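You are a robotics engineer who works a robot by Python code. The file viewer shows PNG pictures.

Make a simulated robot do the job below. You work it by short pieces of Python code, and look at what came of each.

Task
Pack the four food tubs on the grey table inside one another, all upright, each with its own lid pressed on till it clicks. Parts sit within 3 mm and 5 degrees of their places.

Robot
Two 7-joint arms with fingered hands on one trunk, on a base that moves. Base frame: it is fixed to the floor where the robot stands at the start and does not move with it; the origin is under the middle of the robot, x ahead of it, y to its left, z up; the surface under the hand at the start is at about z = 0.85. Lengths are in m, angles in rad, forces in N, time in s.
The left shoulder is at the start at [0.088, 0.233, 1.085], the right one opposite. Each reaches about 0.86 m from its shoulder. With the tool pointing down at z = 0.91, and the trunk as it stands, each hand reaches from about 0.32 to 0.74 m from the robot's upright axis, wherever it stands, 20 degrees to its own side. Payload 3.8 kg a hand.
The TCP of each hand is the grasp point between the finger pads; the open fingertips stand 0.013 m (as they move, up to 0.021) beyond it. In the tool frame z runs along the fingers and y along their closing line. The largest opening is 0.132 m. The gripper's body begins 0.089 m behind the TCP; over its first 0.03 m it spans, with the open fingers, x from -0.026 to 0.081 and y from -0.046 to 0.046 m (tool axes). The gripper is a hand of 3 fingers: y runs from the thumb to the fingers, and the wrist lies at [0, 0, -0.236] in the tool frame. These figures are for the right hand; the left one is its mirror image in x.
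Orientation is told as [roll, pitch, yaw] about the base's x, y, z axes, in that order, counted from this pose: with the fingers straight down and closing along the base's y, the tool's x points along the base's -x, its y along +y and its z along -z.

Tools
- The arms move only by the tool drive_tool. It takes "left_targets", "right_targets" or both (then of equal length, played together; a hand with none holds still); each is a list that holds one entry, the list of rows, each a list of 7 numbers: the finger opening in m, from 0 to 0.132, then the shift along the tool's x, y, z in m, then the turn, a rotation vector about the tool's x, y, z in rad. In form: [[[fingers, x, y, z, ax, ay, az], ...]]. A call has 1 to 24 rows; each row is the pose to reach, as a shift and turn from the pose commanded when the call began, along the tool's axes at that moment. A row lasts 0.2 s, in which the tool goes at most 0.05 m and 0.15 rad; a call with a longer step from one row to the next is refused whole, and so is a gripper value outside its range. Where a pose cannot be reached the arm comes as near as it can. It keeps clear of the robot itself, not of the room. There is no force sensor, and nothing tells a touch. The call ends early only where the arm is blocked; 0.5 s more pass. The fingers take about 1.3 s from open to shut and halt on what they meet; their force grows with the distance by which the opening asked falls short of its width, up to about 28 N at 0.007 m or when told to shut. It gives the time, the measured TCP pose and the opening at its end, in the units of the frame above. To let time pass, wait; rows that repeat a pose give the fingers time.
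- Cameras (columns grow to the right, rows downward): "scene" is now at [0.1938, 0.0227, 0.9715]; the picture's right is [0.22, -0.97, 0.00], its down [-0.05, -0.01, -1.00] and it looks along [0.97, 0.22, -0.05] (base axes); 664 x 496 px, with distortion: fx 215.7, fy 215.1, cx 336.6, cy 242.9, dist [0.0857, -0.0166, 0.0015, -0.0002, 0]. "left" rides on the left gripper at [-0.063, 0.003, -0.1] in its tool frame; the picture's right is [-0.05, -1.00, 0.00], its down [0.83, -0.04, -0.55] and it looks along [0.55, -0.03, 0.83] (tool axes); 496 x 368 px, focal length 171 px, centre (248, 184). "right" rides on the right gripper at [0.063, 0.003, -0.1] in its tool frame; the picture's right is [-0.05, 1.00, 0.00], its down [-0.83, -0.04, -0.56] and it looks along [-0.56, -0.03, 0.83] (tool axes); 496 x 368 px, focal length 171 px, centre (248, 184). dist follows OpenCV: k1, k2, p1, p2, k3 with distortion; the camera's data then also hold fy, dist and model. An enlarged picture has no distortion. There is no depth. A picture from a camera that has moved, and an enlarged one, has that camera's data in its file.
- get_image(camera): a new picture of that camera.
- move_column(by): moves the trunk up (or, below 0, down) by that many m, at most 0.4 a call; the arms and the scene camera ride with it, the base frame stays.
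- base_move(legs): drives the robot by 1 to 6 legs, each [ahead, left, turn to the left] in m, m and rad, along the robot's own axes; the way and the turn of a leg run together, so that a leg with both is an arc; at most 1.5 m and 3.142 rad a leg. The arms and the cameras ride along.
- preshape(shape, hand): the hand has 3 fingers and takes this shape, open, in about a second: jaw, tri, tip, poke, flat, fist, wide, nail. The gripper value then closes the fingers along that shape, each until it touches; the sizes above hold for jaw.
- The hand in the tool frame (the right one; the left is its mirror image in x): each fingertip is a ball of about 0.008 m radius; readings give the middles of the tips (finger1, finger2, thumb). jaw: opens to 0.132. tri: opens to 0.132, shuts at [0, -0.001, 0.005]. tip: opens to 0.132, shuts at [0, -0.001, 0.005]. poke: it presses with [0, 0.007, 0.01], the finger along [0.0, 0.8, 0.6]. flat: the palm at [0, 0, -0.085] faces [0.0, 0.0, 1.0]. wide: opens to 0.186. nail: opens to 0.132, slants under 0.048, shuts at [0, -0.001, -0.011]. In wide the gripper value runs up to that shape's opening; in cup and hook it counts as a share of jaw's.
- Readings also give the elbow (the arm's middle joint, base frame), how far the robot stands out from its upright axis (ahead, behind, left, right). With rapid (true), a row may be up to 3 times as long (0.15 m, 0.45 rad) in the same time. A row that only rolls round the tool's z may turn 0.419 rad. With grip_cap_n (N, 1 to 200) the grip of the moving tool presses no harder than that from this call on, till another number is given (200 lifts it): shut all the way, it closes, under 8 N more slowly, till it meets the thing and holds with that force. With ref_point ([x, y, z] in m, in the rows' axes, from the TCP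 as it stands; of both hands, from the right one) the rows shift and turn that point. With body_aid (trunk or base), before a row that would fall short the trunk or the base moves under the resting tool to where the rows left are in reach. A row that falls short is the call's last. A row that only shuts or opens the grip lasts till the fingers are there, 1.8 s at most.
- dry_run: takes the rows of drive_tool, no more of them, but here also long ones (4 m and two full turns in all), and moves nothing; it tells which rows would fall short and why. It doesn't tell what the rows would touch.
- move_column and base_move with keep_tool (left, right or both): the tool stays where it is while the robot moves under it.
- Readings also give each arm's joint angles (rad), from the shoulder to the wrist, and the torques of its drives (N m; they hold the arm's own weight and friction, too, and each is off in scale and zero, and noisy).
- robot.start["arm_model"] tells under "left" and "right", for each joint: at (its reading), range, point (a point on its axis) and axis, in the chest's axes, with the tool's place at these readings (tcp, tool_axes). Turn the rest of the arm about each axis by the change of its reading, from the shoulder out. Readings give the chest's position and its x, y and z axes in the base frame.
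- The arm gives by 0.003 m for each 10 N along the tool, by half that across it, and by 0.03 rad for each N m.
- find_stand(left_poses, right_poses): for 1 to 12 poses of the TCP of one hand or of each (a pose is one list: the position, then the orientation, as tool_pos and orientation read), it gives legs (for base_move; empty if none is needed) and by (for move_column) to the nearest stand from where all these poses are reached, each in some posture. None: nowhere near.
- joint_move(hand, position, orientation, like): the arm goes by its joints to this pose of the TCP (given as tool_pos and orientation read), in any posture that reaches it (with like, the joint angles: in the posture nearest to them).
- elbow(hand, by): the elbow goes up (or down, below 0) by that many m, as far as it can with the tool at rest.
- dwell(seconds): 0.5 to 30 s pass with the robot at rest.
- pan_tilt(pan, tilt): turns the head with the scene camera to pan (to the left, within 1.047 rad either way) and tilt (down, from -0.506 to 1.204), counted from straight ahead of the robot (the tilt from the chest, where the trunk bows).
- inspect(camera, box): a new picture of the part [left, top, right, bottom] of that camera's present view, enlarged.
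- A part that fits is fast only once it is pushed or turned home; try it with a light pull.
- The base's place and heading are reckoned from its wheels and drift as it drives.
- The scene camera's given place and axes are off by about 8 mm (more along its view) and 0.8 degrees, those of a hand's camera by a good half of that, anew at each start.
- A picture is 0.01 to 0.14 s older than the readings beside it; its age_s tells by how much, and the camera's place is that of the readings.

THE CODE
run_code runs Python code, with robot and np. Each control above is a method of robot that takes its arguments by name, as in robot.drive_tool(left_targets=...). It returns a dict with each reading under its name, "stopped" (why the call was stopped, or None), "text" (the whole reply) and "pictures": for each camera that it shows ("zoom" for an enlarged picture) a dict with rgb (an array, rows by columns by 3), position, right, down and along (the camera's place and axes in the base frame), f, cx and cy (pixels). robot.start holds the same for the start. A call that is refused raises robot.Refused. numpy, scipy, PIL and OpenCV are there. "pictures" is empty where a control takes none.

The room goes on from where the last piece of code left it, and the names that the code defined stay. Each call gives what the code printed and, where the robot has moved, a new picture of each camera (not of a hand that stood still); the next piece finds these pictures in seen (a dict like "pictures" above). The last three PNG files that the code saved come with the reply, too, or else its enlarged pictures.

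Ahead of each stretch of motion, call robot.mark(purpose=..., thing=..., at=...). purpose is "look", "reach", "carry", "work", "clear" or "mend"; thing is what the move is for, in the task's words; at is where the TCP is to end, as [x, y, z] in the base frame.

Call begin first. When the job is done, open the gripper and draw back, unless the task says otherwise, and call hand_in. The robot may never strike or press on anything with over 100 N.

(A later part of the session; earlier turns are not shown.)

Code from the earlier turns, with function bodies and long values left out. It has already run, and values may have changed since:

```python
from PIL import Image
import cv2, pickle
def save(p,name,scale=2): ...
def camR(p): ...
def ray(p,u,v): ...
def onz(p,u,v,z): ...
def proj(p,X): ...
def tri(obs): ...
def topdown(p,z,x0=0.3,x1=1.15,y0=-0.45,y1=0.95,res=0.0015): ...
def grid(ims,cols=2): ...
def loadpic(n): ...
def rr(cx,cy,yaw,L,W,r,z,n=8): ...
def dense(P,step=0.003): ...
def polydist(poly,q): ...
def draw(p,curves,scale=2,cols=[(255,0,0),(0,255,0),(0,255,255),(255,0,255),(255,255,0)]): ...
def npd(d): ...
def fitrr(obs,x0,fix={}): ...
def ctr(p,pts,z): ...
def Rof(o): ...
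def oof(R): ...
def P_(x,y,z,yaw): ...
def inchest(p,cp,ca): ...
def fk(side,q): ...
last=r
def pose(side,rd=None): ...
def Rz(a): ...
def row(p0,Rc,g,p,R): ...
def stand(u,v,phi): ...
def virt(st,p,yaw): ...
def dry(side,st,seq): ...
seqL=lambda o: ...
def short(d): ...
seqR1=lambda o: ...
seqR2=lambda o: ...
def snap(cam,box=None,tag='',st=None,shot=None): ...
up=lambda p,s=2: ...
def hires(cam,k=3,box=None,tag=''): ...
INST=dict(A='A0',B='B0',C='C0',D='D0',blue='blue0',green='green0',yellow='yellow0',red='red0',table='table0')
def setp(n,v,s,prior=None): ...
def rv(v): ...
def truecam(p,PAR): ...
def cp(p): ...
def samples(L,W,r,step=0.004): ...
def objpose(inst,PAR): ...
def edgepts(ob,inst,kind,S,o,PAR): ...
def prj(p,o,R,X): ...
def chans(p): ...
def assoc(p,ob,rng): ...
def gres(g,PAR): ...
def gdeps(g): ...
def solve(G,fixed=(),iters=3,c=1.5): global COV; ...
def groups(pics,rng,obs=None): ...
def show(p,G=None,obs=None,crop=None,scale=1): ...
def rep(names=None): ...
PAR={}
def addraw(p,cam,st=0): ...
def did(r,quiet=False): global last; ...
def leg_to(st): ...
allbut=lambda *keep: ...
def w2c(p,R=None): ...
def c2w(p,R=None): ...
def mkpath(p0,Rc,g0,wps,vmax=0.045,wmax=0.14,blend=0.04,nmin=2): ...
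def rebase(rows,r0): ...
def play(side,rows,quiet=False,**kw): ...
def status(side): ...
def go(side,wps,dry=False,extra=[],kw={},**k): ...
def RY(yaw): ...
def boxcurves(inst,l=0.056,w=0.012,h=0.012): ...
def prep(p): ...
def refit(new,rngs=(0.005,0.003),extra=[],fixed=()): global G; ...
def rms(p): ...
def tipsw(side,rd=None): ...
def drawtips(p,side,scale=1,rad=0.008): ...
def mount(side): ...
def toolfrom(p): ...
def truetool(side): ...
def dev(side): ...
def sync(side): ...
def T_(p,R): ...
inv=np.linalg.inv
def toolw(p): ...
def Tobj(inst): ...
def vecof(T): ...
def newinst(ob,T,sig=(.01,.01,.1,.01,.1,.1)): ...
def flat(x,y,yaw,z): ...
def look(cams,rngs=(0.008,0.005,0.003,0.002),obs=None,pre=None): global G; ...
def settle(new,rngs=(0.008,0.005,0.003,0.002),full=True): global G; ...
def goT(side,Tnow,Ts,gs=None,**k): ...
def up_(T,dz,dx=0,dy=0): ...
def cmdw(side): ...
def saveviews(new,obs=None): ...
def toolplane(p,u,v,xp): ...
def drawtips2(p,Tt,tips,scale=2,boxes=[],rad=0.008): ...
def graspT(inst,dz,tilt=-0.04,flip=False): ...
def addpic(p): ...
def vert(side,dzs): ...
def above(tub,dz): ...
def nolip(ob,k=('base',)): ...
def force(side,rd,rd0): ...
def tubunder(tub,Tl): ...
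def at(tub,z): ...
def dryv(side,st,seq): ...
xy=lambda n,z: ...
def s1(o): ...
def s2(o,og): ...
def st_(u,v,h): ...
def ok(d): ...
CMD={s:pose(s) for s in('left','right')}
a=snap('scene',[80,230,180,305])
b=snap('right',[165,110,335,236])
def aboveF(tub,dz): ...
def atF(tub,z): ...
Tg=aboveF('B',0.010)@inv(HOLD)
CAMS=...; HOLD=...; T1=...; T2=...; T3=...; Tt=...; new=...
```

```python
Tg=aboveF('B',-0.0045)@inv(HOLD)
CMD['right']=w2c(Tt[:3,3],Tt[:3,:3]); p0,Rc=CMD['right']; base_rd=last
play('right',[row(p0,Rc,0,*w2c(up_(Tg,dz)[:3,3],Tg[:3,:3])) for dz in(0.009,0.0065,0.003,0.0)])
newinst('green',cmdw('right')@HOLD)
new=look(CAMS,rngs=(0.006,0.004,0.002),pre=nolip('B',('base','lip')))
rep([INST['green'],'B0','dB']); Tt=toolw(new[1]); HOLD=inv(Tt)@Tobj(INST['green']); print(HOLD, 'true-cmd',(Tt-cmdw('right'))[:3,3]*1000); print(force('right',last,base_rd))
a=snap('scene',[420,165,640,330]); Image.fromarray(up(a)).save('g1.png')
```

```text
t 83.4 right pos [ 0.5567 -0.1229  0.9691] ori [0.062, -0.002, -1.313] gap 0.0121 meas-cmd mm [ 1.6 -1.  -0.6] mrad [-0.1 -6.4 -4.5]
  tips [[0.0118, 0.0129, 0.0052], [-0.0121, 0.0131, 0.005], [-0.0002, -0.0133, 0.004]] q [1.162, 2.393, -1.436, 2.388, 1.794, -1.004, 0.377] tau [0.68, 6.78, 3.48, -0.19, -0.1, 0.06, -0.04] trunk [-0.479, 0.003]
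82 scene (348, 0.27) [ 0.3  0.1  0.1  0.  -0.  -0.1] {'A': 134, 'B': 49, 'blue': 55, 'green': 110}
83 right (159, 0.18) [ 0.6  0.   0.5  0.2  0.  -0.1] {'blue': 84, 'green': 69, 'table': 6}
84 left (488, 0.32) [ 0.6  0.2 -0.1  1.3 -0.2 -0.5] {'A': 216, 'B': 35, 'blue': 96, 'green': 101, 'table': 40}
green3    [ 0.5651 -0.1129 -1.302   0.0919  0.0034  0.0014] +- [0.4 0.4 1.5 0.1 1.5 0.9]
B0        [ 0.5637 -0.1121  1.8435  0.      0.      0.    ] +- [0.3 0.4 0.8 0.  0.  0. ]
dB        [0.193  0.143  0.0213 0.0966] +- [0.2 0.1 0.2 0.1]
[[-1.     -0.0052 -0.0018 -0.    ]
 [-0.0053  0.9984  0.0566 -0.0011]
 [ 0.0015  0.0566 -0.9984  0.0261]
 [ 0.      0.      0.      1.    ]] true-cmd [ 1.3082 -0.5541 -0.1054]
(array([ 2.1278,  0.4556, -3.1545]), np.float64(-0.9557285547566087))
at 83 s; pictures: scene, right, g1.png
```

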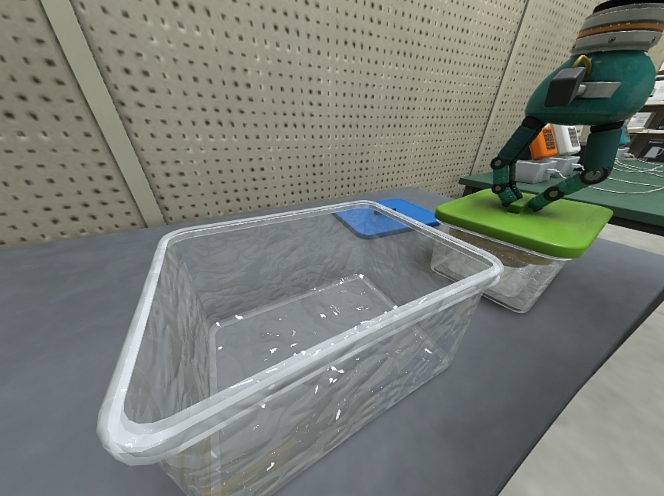

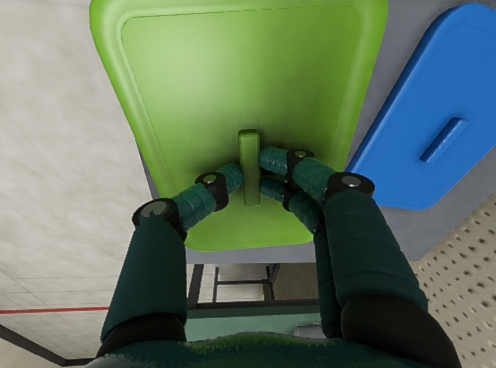

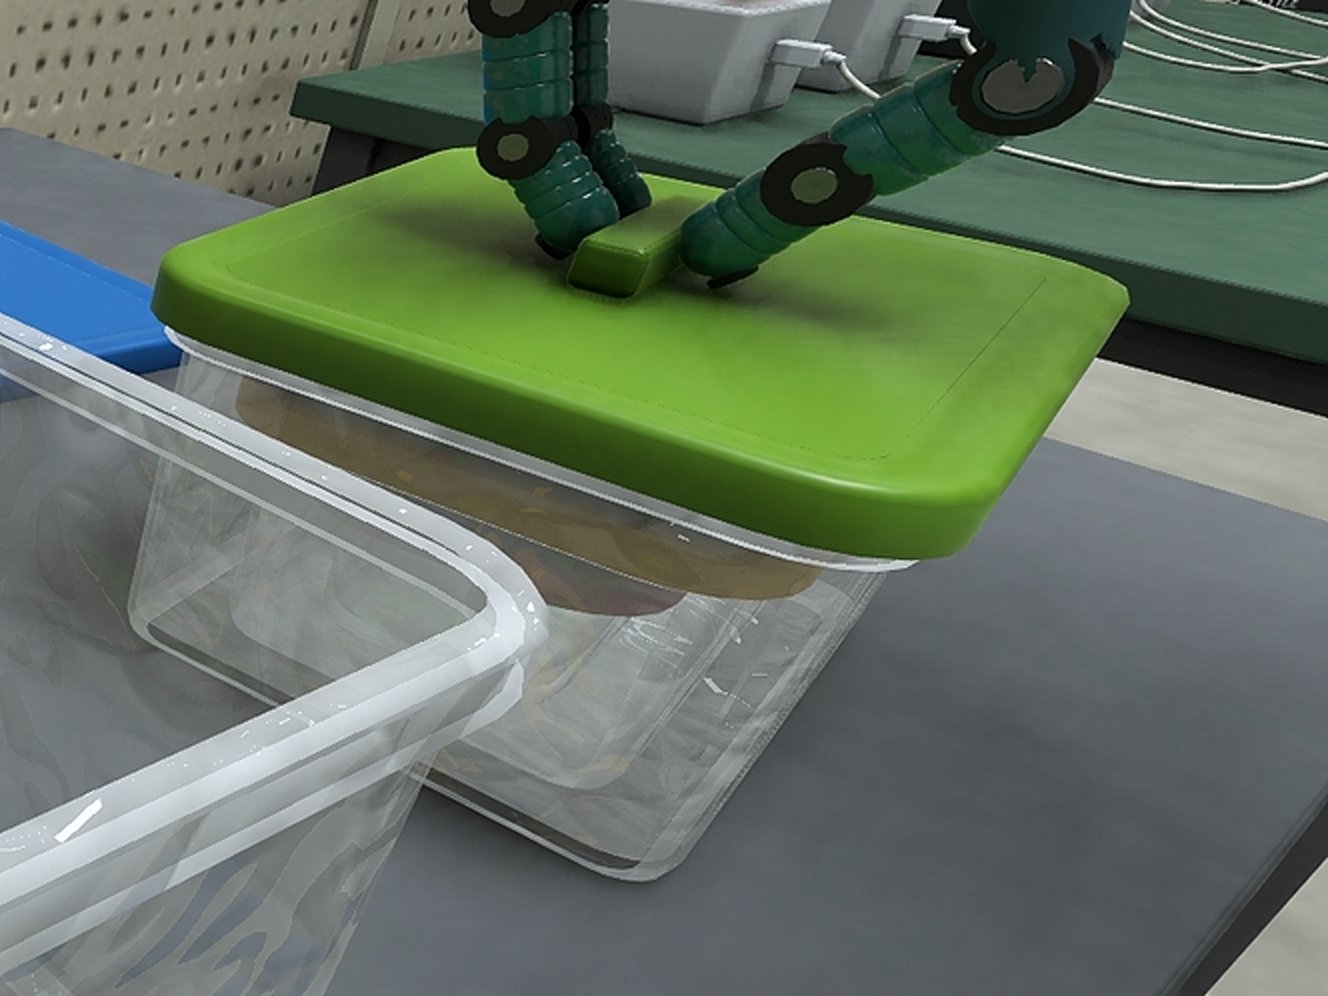

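```python
robot.mark(purpose="work",thing="press the green lid onto the second tub",at=list(map(float,w2c(Tt[:3,3]-[0,0,0.003]))))
CMD['right']=w2c(Tt[:3,3],Tt[:3,:3]); p0,Rc=CMD['right']; base_rd=last
play('right',[row(p0,Rc,0,*w2c(Tt[:3,3]+[-0.001,0.0006,dz],Tt[:3,:3])) for dz in(-0.001,-0.004,-0.008,-0.012,-0.0155)])
newinst('green',aboveF('B',-0.0073))
new=look(CAMS,rngs=(0.004,0.002),pre=nolip('B',('base',)))
rep([INST['green'],'B0','dB']); Tt=toolw(new[1]); print(inv(Tt)@Tobj(INST['green']), 'true-cmd',(Tt-cmdw('right'))[:3,3]*1000); print(force('right',last,base_rd))
a=snap('scene',[420,165,640,330]); Image.fromarray(up(a)).save('g1.png')
```

```text
t 84.7 right pos [ 0.5558 -0.1227  0.9663] ori [0.059, -0.008, -1.316] gap 0.0153 meas-cmd mm [ 0.4 -0.9 12.2] mrad [-7.7 -0.9 -2.9]
  tips [[0.0123, 0.0125, 0.0046], [-0.0121, 0.0131, 0.005], [0.0001, -0.0134, 0.0015]] q [1.147, 2.379, -1.44, 2.386, 1.773, -0.991, 0.393] tau [-4.66, 0.2, -0.32, 2.33, 0.27, 0.79, 0.09] trunk [-0.479, 0.003]
85 scene (326, 0.17) [ 0.1  0.1  0.1 -0.1  0.1 -0.3] {'A': 135, 'B': 24, 'blue': 57, 'green': 110}
86 right (153, 0.14) [ 0.   0.2 -0.4  0.7 -1.7 -1.4] {'blue': 78, 'green': 69, 'table': 6}
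87 left (444, 0.28) [ 0.8  0.2 -0.5  1.2  0.6 -0.2] {'A': 214, 'B': 8, 'blue': 94, 'green': 88, 'table': 40}
green4    [ 0.5651 -0.1123 -1.3021  0.0893 -0.0001 -0.0025] +- [0.4 0.5 1.5 0.1 1.5 0.9]
B0        [ 0.5637 -0.1121  1.8436  0.      0.      0.    ] +- [0.3 0.4 0.8 0.  0.  0. ]
dB        [0.193  0.143  0.0213 0.0966] +- [0.2 0.1 0.2 0.1]
[[-1.     -0.0029 -0.0036 -0.0002]
 [-0.0031  0.9982  0.0591 -0.0003]
 [ 0.0034  0.0591 -0.9982  0.0247]
 [ 0.      0.      0.      1.    ]] true-cmd [ 0.2599  0.2048 11.4494]
(array([-3.4465, -3.6299, 29.5959]), np.float64(26.413806262234452))
at 85 s; pictures: scene, right, g1.png
```

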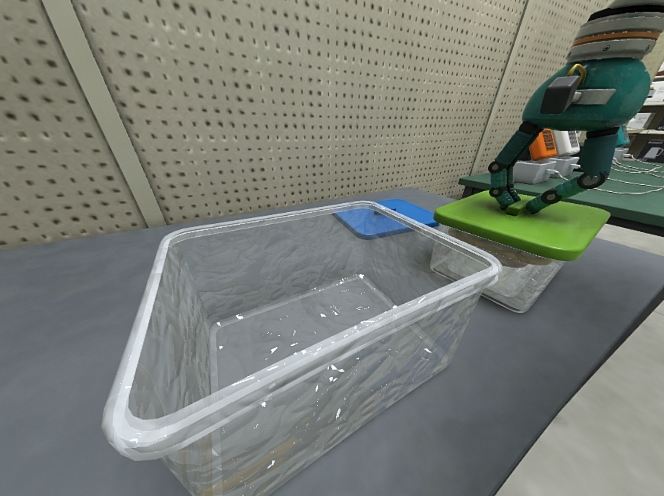

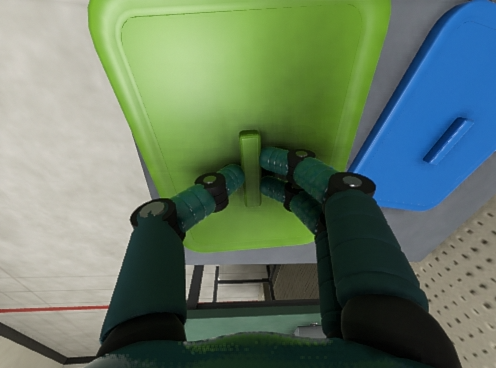

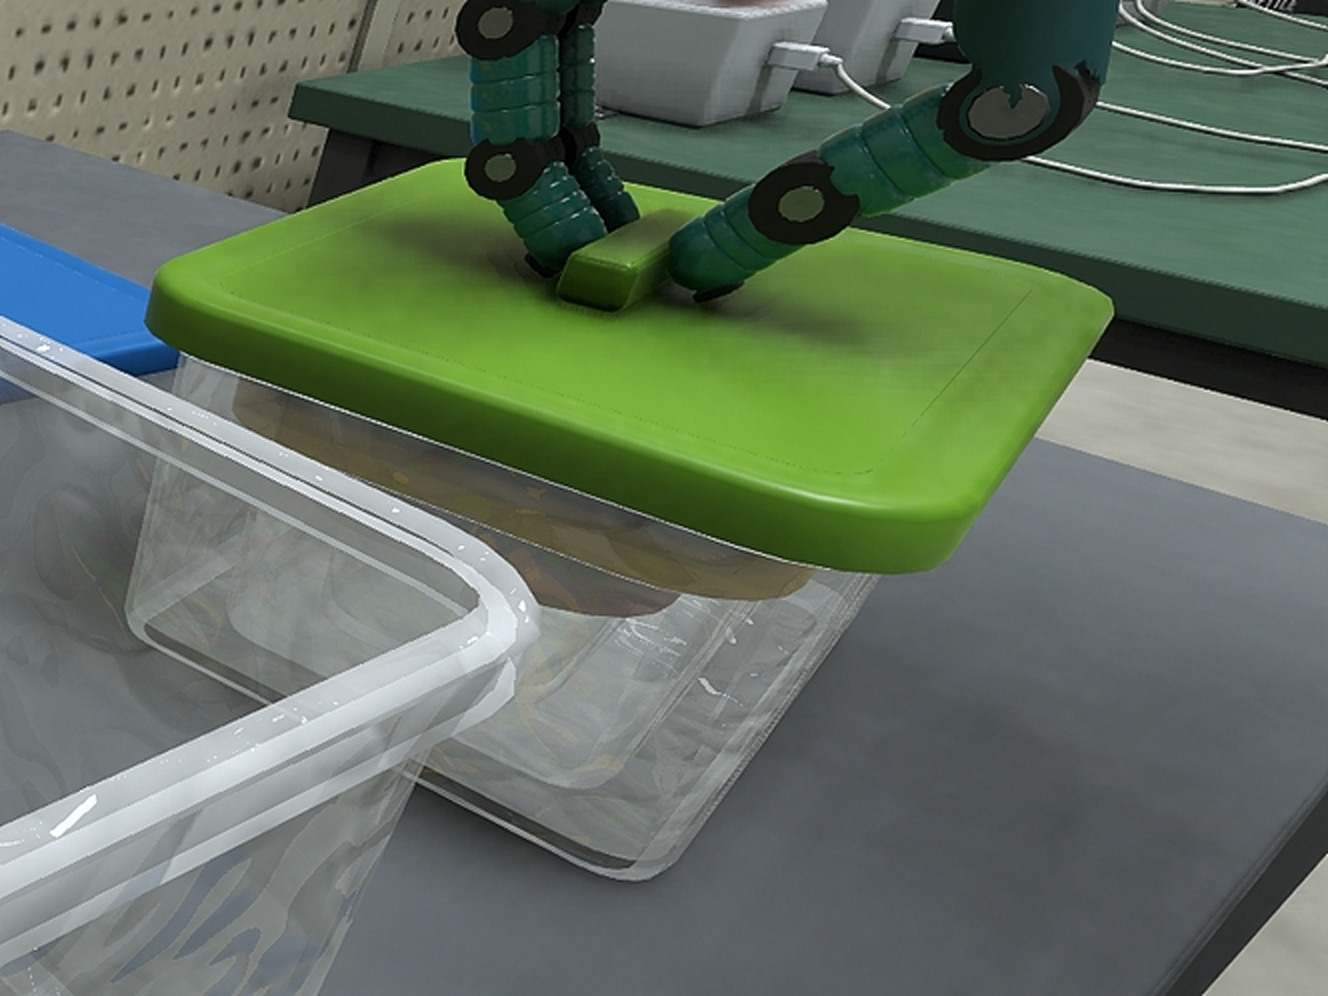

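```python
robot.mark(purpose="work",thing="light pull on the green lid",at=list(map(float,w2c(Tt[:3,3]+[0,0,0.010]))))
play('right',vert('right',[0.005,0.009,0.0115,0.0125,0.014,0.017,0.021,0.024]),grip_cap_n=12)
newinst('green',up_(Tobj(INST['green']),0.010)); INST['B']=None
new=look(CAMS,rngs=(0.006,0.004,0.002))
rep([INST['green']]); Tt=toolw(new[1]); HOLD=inv(Tt)@Tobj(INST['green']); print(HOLD,'true-cmd',(Tt-cmdw('right'))[:3,3]*1000); print(force('right',last,base_rd))
a=snap('scene',[420,165,640,330]); b=snap('scene',[485,175,560,231]); Image.fromarray(up(a)).save('g1.png'); Image.fromarray(b['rgb']).save('g2.png')
```

```text
t 86.7 right pos [ 0.554  -0.1219  0.9775] ori [0.063, -0.006, -1.312] gap 0.0112 meas-cmd mm [-1.4 -0.1 -0.6] mrad [-4.7 -4.3  1.1]
  tips [[0.0121, 0.0134, 0.0048], [-0.0121, 0.0131, 0.005], [0.0002, -0.0141, 0.003]] q [1.162, 2.412, -1.407, 2.391, 1.819, -1.025, 0.368] tau [2.14, 6.26, 3.92, -0.71, -0.11, -0.07, 0.1] trunk [-0.479, 0.003]
88 scene (276, 0.16) [ 0.4  0.   0.1 -0.2  0.4 -0.5] {'A': 134, 'blue': 61, 'green': 81}
89 right (160, 0.16) [ 1.8  0.1  1.8  0.2 -0.3 -0.4] {'blue': 88, 'green': 68, 'table': 4}
90 left (466, 0.28) [-0.2  0.8  0.1  1.9  0.4 -0.6] {'A': 217, 'blue': 96, 'green': 112, 'table': 41}
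green5    [ 0.5641 -0.1127 -1.2976  0.1005  0.0107 -0.0017] +- [0.4 0.4 1.9 0.1 1.4 0.8]
[[-1.     -0.0007 -0.0023 -0.0002]
 [-0.0008  0.9987  0.0501 -0.0011]
 [ 0.0023  0.0501 -0.9987  0.0265]
 [ 0.      0.      0.      1.    ]] true-cmd [-0.1214 -0.1479  0.5186]
(array([-1.9665, -1.154 , -0.765 ]), np.float64(-2.624574496279428))
at 87 s; pictures: scene, right, g1.png, g2.png
```

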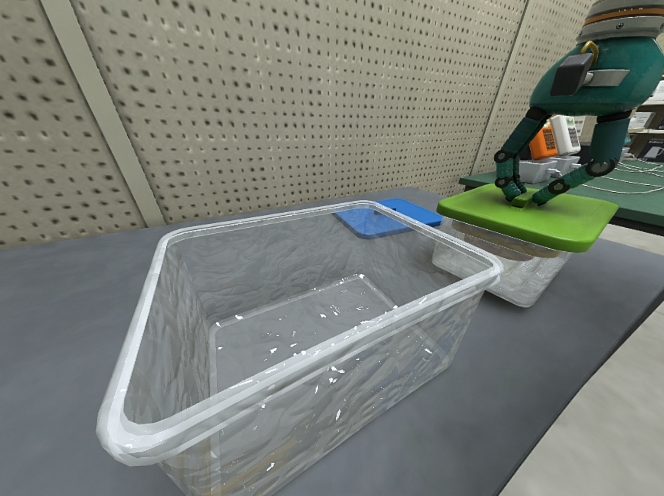

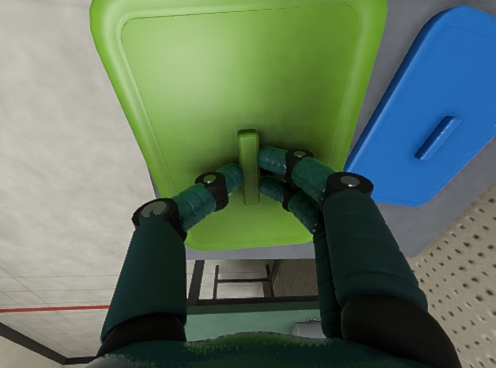

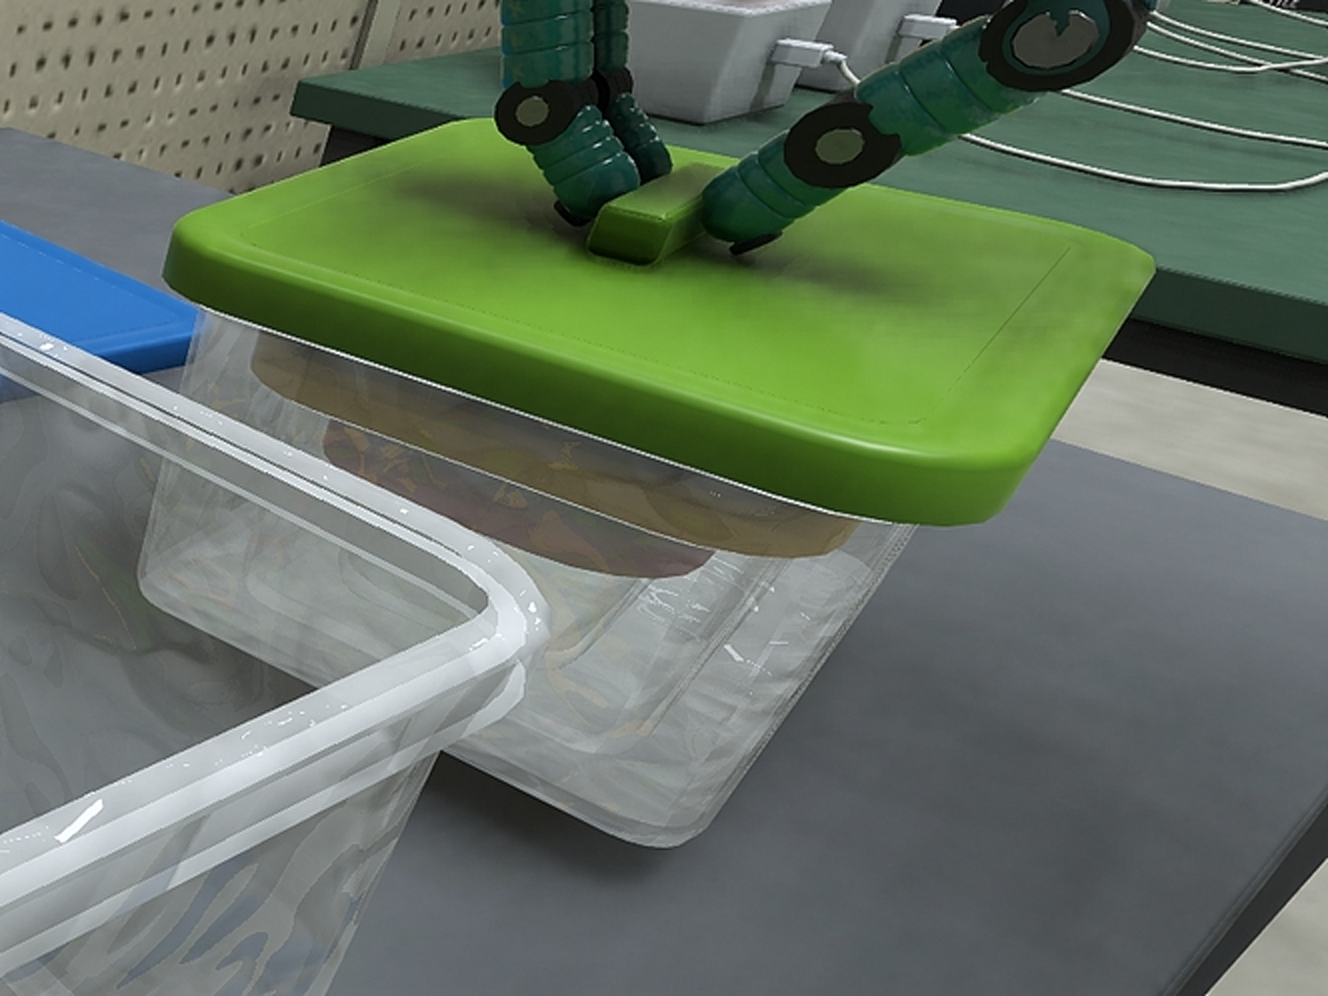

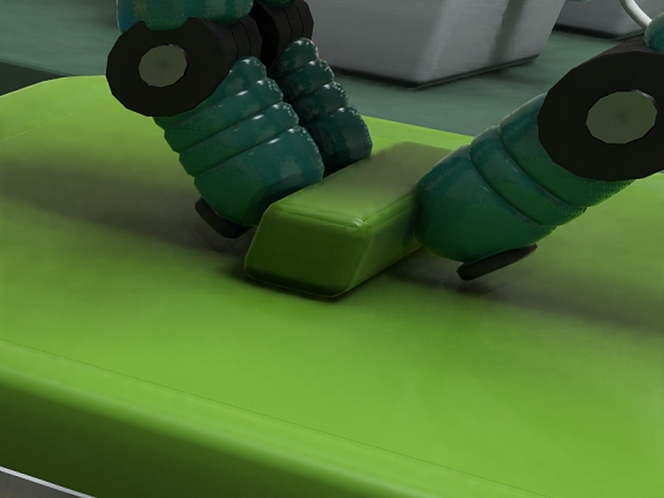

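```python
Tg=aboveF('A',0.012)@inv(HOLD)
robot.mark(purpose="carry",thing="closed second tub into the largest tub",at=list(map(float,w2c(Tg[:3,3]-[0,0,0.041]))))
zc=PAR['zt'][0]+PAR['dA'][3]+0.022+0.0893+0.0265
T1=Tt.copy(); T1[2,3]=zc
T3=Tg.copy(); T3[2,3]=zc+0.002
goT('right',Tt,[T1,T3,Tg],vmax=0.032,blend=0.03,ein=(0.2,0.45,0.75),eout=(0.75,0.5,0.25))
Tt=cmdw('right'); newinst('green',Tt@HOLD)
CAMS=[('scene',3,(60,60,664,496)),('right',3,(0,0,496,368)),('left',3,(170,170,400,368))]
new=look(CAMS,rngs=(0.006,0.004,0.002))
rep([INST['green'],'A0','dA']); Tt=toolw(new[1]); HOLD=inv(Tt)@Tobj(INST['green']); print(HOLD, 'true-cmd',(Tt-cmdw('right'))[:3,3]*1000)
saveviews(new[:2])
```

```text
20 rows; every row is in reach
t 91.1 right pos [0.5307 0.1889 1.0132] ori [0.048, -0.003, -1.479] gap 0.0111 meas-cmd mm [0.1 0.  0.5] mrad [-0.9  2.1  2.4]
  tips [[0.0121, 0.0134, 0.0048], [-0.0121, 0.0131, 0.005], [0.0001, -0.0123, 0.0027]] q [1.388, 1.183, -0.922, 2.424, 1.712, -1.703, 1.855] tau [17.36, 5.21, 4.93, 0.18, -0.3, 0.04, 0.07] trunk [-0.479, 0.003]
91 scene (207, 0.15) [ 0.2 -0.1 -0.2 -0.1 -0.2 -0. ] {'A': 99, 'green': 108}
92 right (129, 0.19) [-0.1 -0.5  0.4  0.6  0.8  0.2] {'blue': 48, 'green': 63, 'table': 18}
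93 left (400, 0.31) [-0.3  0.1 -0.4  1.1 -0.1 -0.9] {'A': 153, 'blue': 95, 'green': 112, 'table': 40}
green6    [ 0.533   0.1971 -1.4639  0.1354 -0.0293  0.0033] +- [0.3 0.3 1.4 0.1 1.  0.8]
A0        [0.534  0.1976 1.6758 0.     0.     0.    ] +- [0.3 0.3 0.7 0.  0.  0. ]
dA        [0.2289 0.1786 0.0208 0.1226] +- [0.1 0.1 0.1 0.1]
[[-1.     -0.0005 -0.0062 -0.0004]
 [-0.001   0.997   0.0777 -0.001 ]
 [ 0.0062  0.0777 -0.997   0.0268]
 [ 0.      0.      0.      1.    ]] true-cmd [-1.0856 -0.2252  1.0569]
at 92 s; pictures: scene, right, g1.png, g2.png
```

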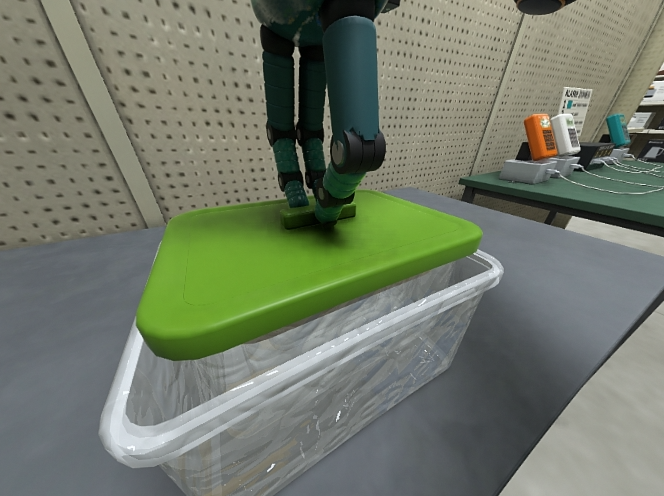

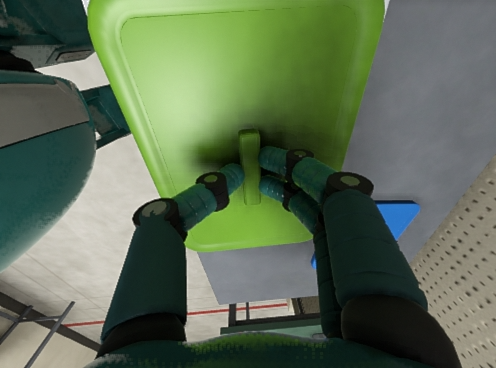

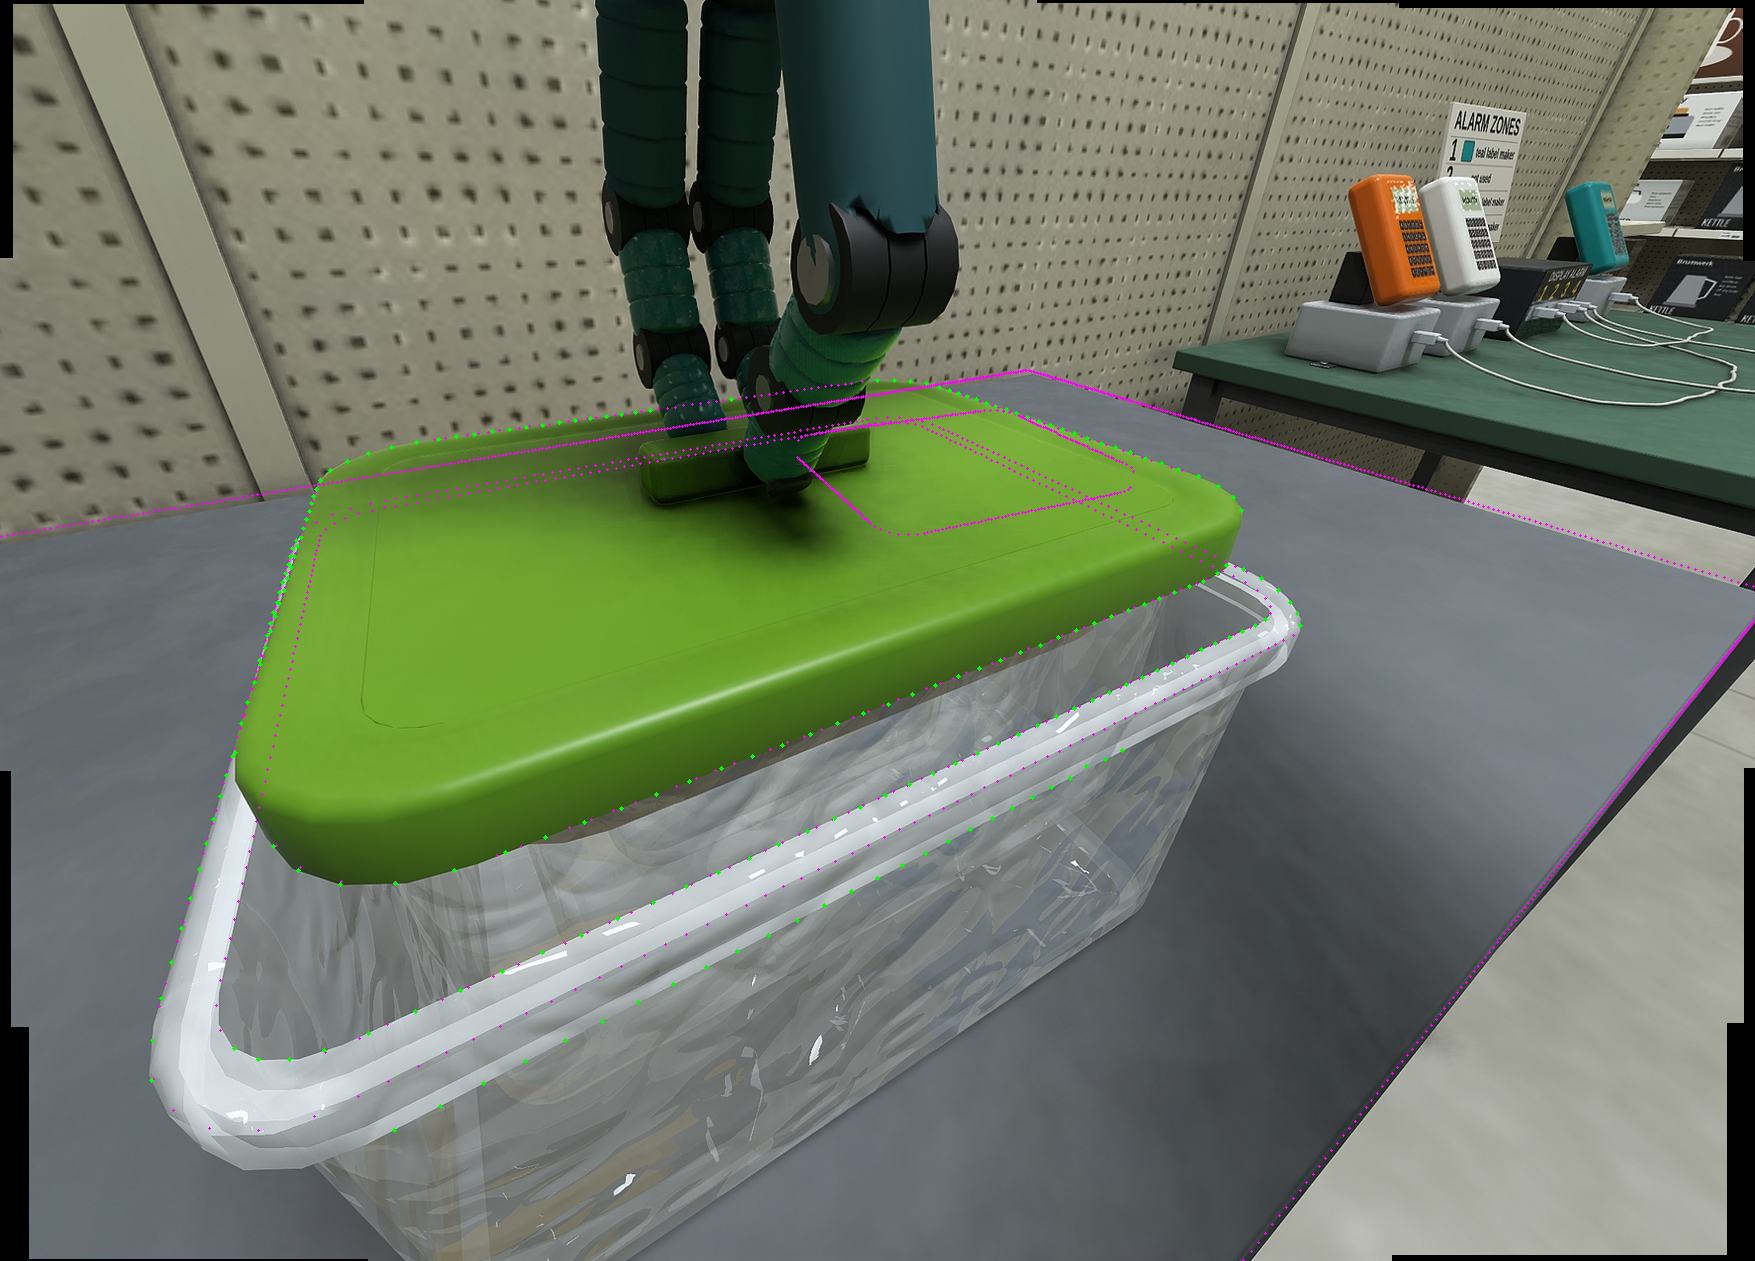

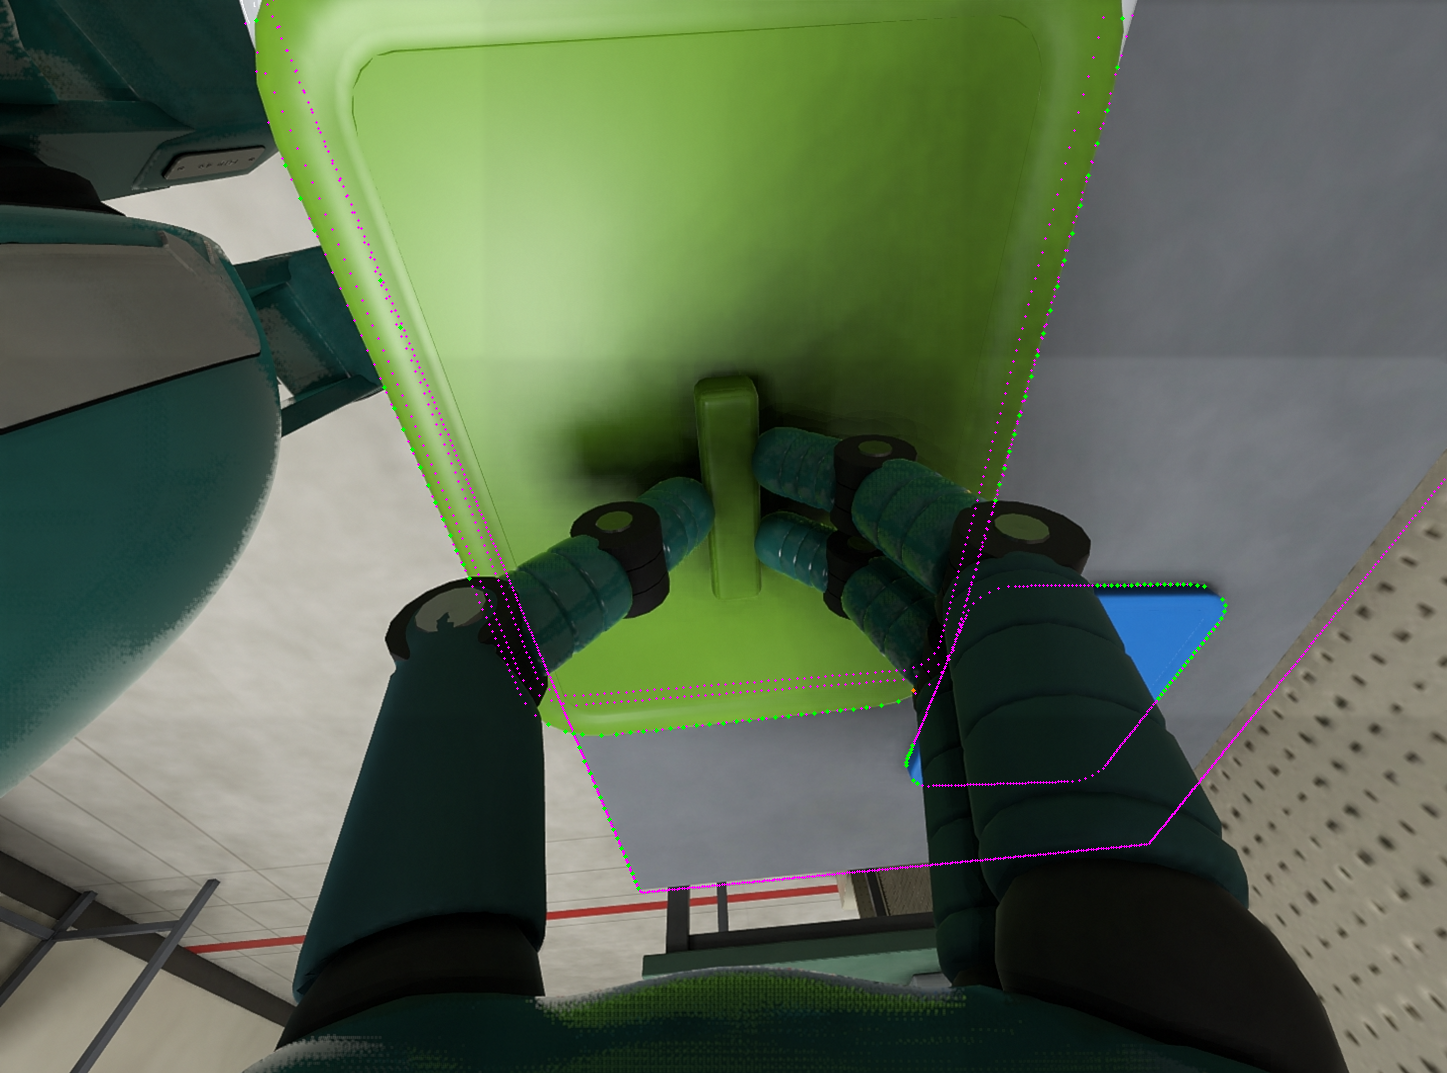

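```python
Tg=up_(atF('A',0.0968),0,0.0003)@inv(HOLD)
goT('right',Tt,[up_(Tg,0.022),Tg],vmax=0.010,wmax=0.02,blend=0.008,ein=(0.5,),eout=(0.7,0.35))
Tt=cmdw('right'); newinst('green',Tt@HOLD)
new=look(CAMS,rngs=(0.006,0.004,0.002))
rep([INST['green'],'A0']); Tt=toolw(new[1]); HOLD=inv(Tt)@Tobj(INST['green']); print(HOLD, 'true-cmd',(Tt-cmdw('right'))[:3,3]*1000)
saveviews(new[:2])
```

```text
6 rows; every row is in reach
t 93.4 right pos [0.53   0.1878 0.9742] ori [0.075, -0.009, -1.479] gap 0.0112 meas-cmd mm [-0.1 -1.4 -1. ] mrad [-3.   2.5  2.5]
  tips [[0.0121, 0.0134, 0.0048], [-0.0126, 0.0128, 0.0057], [0.0001, -0.0123, 0.0027]] q [1.312, 1.155, -0.993, 2.459, 1.557, -1.674, 1.878] tau [16.98, 5.95, 4.41, 0.83, -0.43, -0.1, -0.02] trunk [-0.479, 0.003]
94 scene (282, 0.11) [ 0.   0.  -0.2 -0.2  0.2 -0.4] {'A': 157, 'blue': 59, 'green': 66}
95 right (177, 0.15) [ 1.4 -0.  -0.9  0.1  0.1  0.3] {'A': 51, 'blue': 35, 'green': 69, 'table': 22}
96 left (419, 0.24) [-0.1  0.2 -0.3  1.1 -0.2 -0.9] {'A': 201, 'blue': 97, 'green': 81, 'table': 40}
green7    [ 0.5339  0.1969 -1.464   0.0963 -0.0122 -0.0039] +- [0.3 0.4 1.7 0.1 2.  1.5]
A0        [0.534  0.1976 1.6759 0.     0.     0.    ] +- [0.3 0.3 0.6 0.  0.  0. ]
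[[-1.     -0.0001 -0.0041 -0.0008]
 [-0.0005  0.9962  0.0873 -0.001 ]
 [ 0.004   0.0873 -0.9962  0.0269]
 [ 0.      0.      0.      1.    ]] true-cmd [-0.4284 -0.377  -0.407 ]
at 93 s; pictures: scene, right, g1.png, g2.png
```

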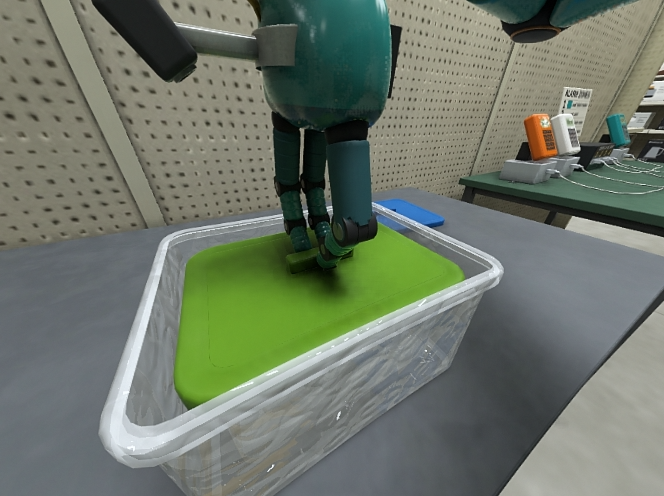

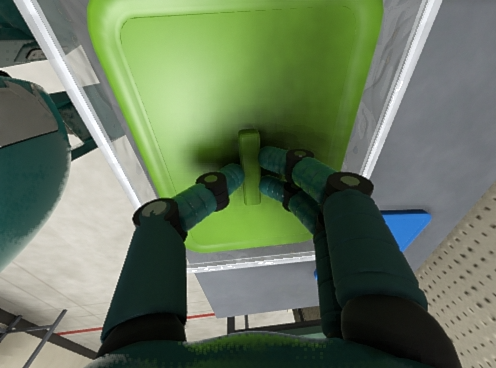

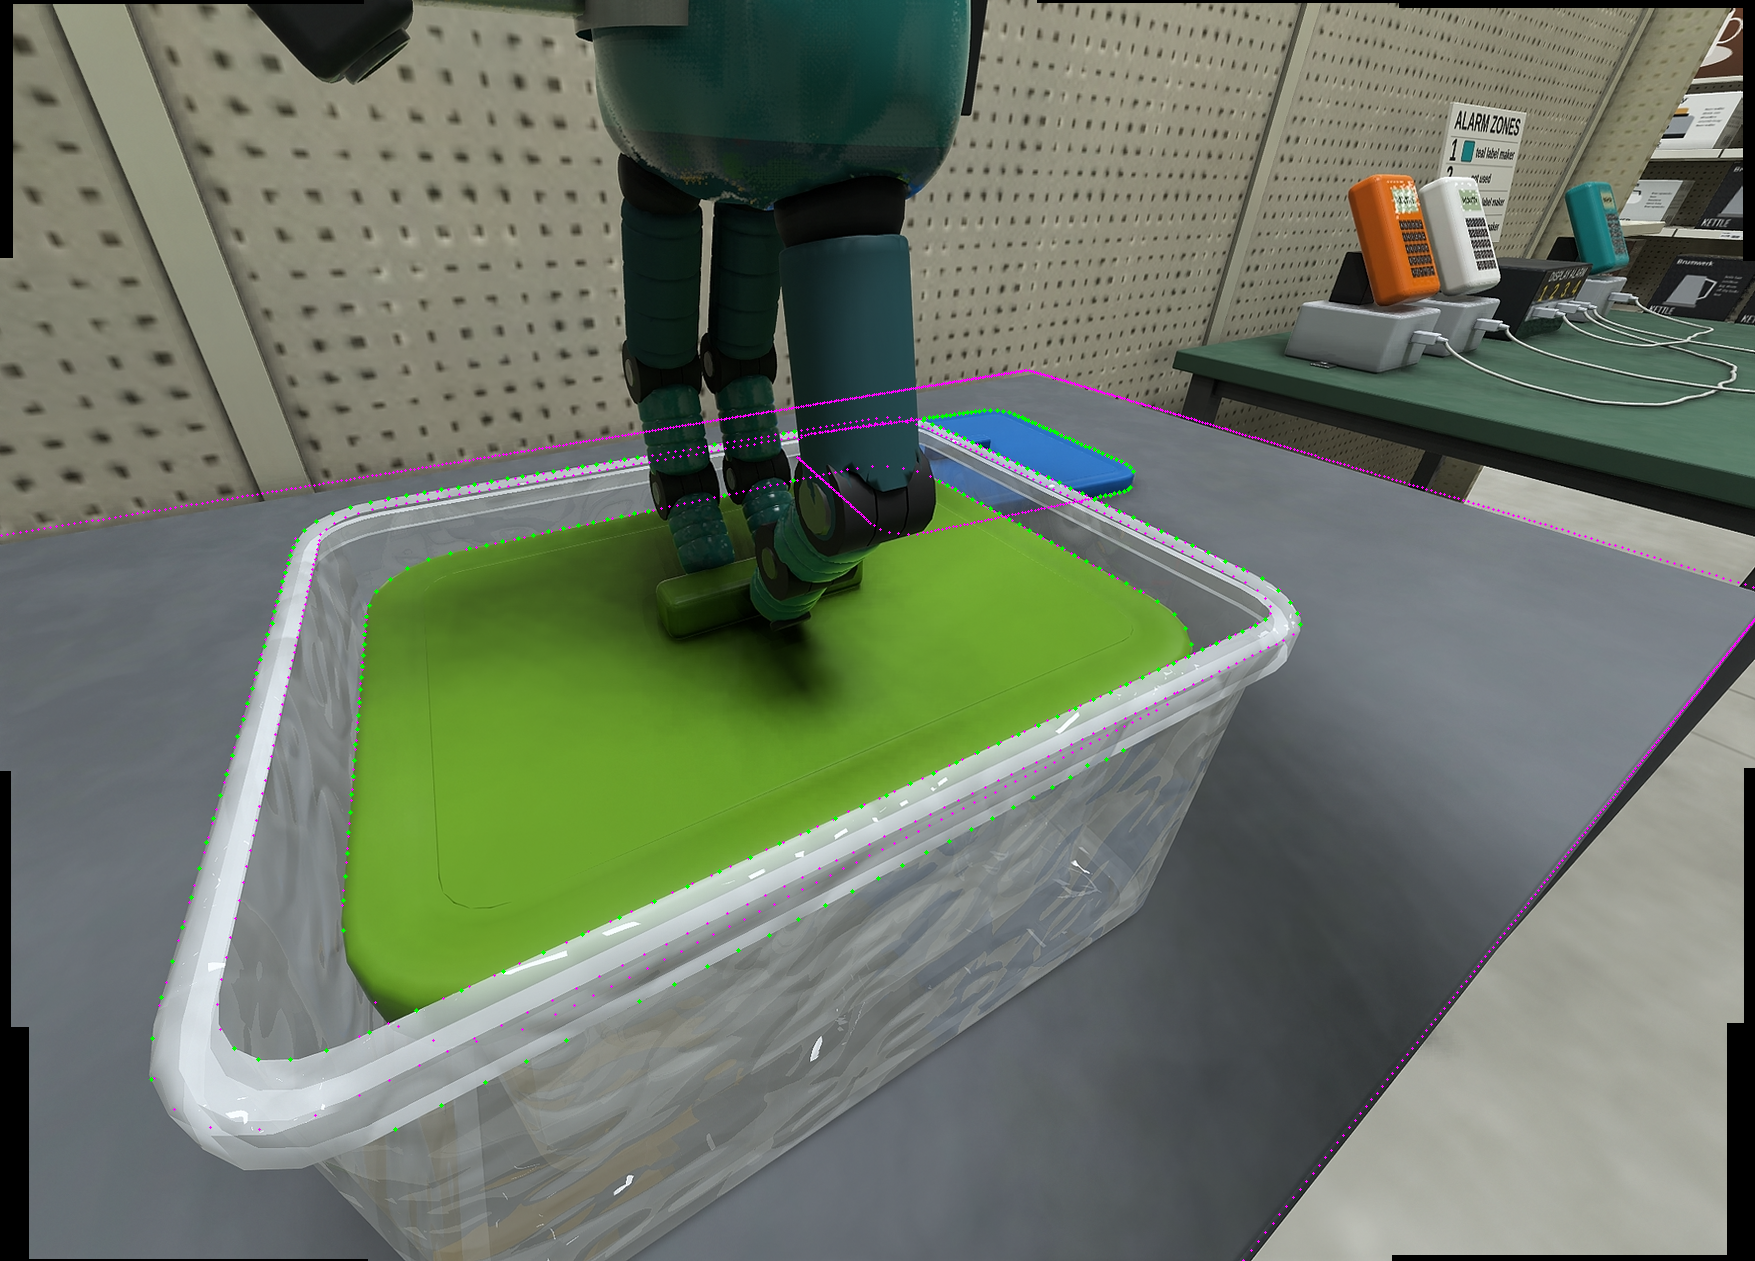

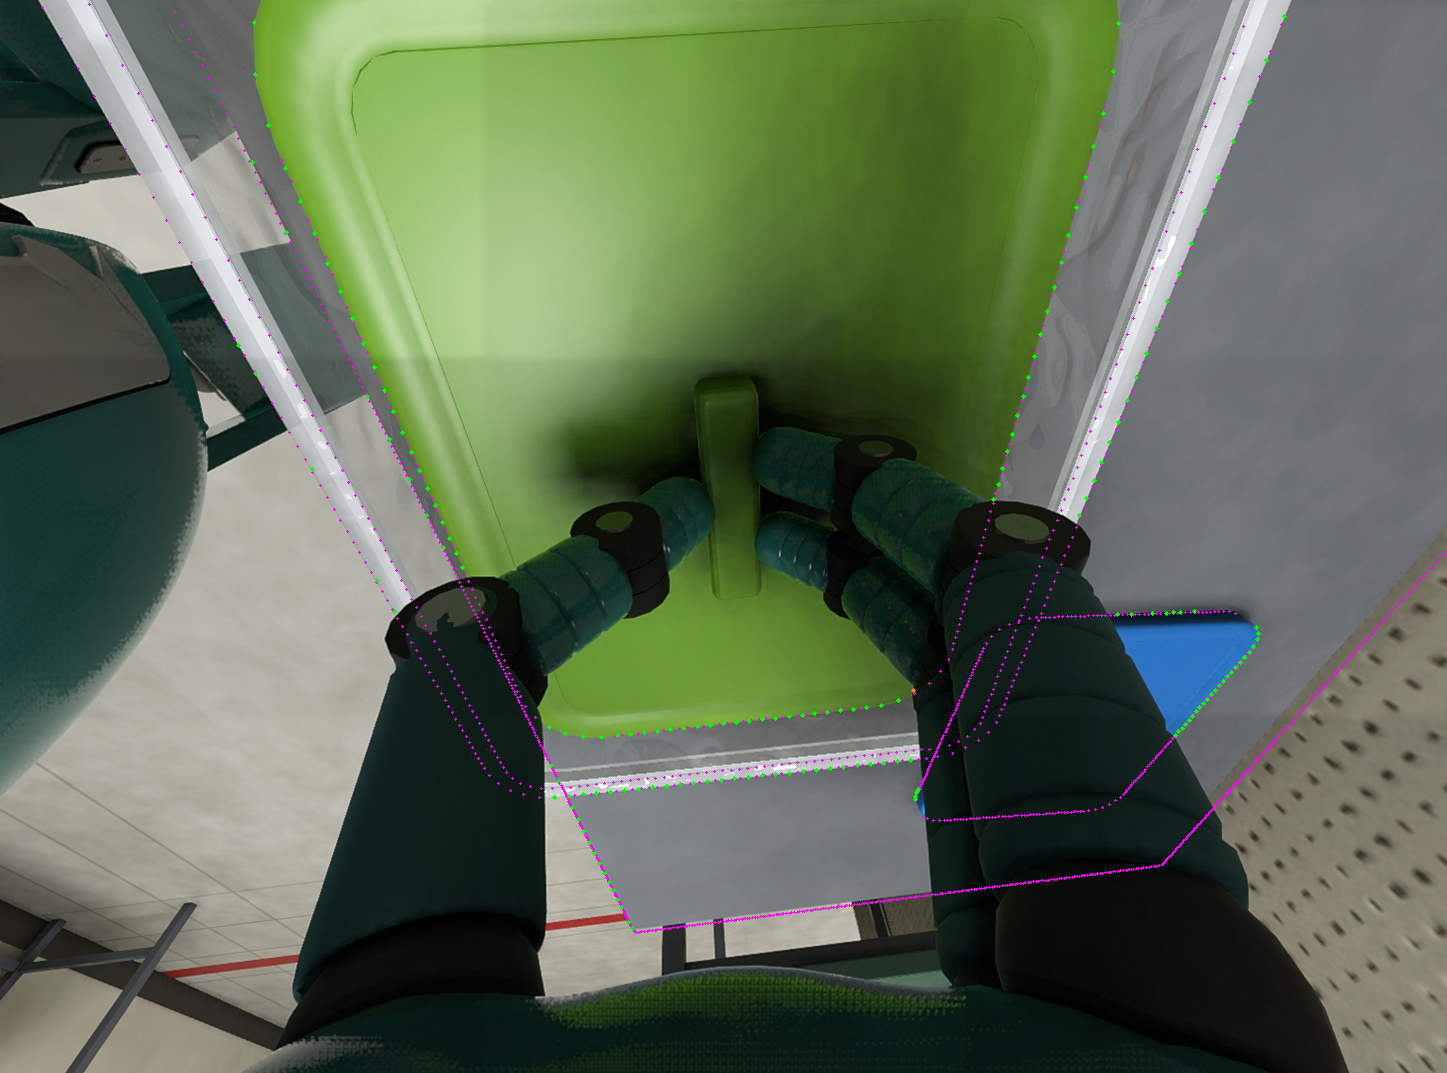

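```python
CMD['right']=w2c(Tt[:3,3],Tt[:3,:3]); p0,Rc=CMD['right']
play('right',[row(p0,Rc,0,*w2c(Tt[:3,3]+d,Tt[:3,:3])) for d in([0.0007,0.0003,-0.001],[0.0007,0.0003,-0.0025],[0.0007,0.0003,-0.0037])])
newinst('green',cmdw('right')@HOLD)
new=look(CAMS,rngs=(0.004,0.002))
rep([INST['green'],'A0']); Tt=toolw(new[1]); print(inv(Tt)@Tobj(INST['green']), 'true-cmd',(Tt-cmdw('right'))[:3,3]*1000)
saveviews(new[2:])
```

```text
t 94.3 right pos [0.5302 0.1902 0.971 ] ori [0.077, -0.007, -1.478] gap 0.0113 meas-cmd mm [-0.1  1.1 -0.1] mrad [ 1.1 -1.7  2.1]
  tips [[0.0121, 0.0134, 0.0048], [-0.0117, 0.0124, 0.0052], [0.0001, -0.0123, 0.0027]] q [1.307, 1.152, -0.998, 2.456, 1.543, -1.672, 1.876] tau [16.38, 4.63, 4.15, 0.46, -0.22, 0.07, 0.04] trunk [-0.479, 0.003]
97 scene (285, 0.11) [ 0.   0.  -0.1 -0.2  0.2 -0.4] {'A': 159, 'blue': 60, 'green': 66}
98 right (170, 0.13) [-0.4 -0.5 -0.5  0.5 -1.4  0.4] {'A': 49, 'blue': 31, 'green': 69, 'table': 21}
99 left (414, 0.3) [-0.1  0.2 -0.3  1.1 -0.4 -1.1] {'A': 201, 'blue': 96, 'green': 78, 'table': 39}
green8    [ 0.5352  0.198  -1.4638  0.0936 -0.0028  0.0018] +- [0.3 0.3 1.7 0.1 2.1 1.5]
A0        [0.534  0.1976 1.6758 0.     0.     0.    ] +- [0.3 0.3 0.6 0.  0.  0. ]
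[[-1.     -0.0001 -0.0094 -0.0008]
 [-0.0009  0.9968  0.0795 -0.0009]
 [ 0.0094  0.0795 -0.9968  0.0264]
 [ 0.      0.      0.      1.    ]] true-cmd [0.3811 0.8095 0.5696]
at 94 s; pictures: scene, right, g1.png
```

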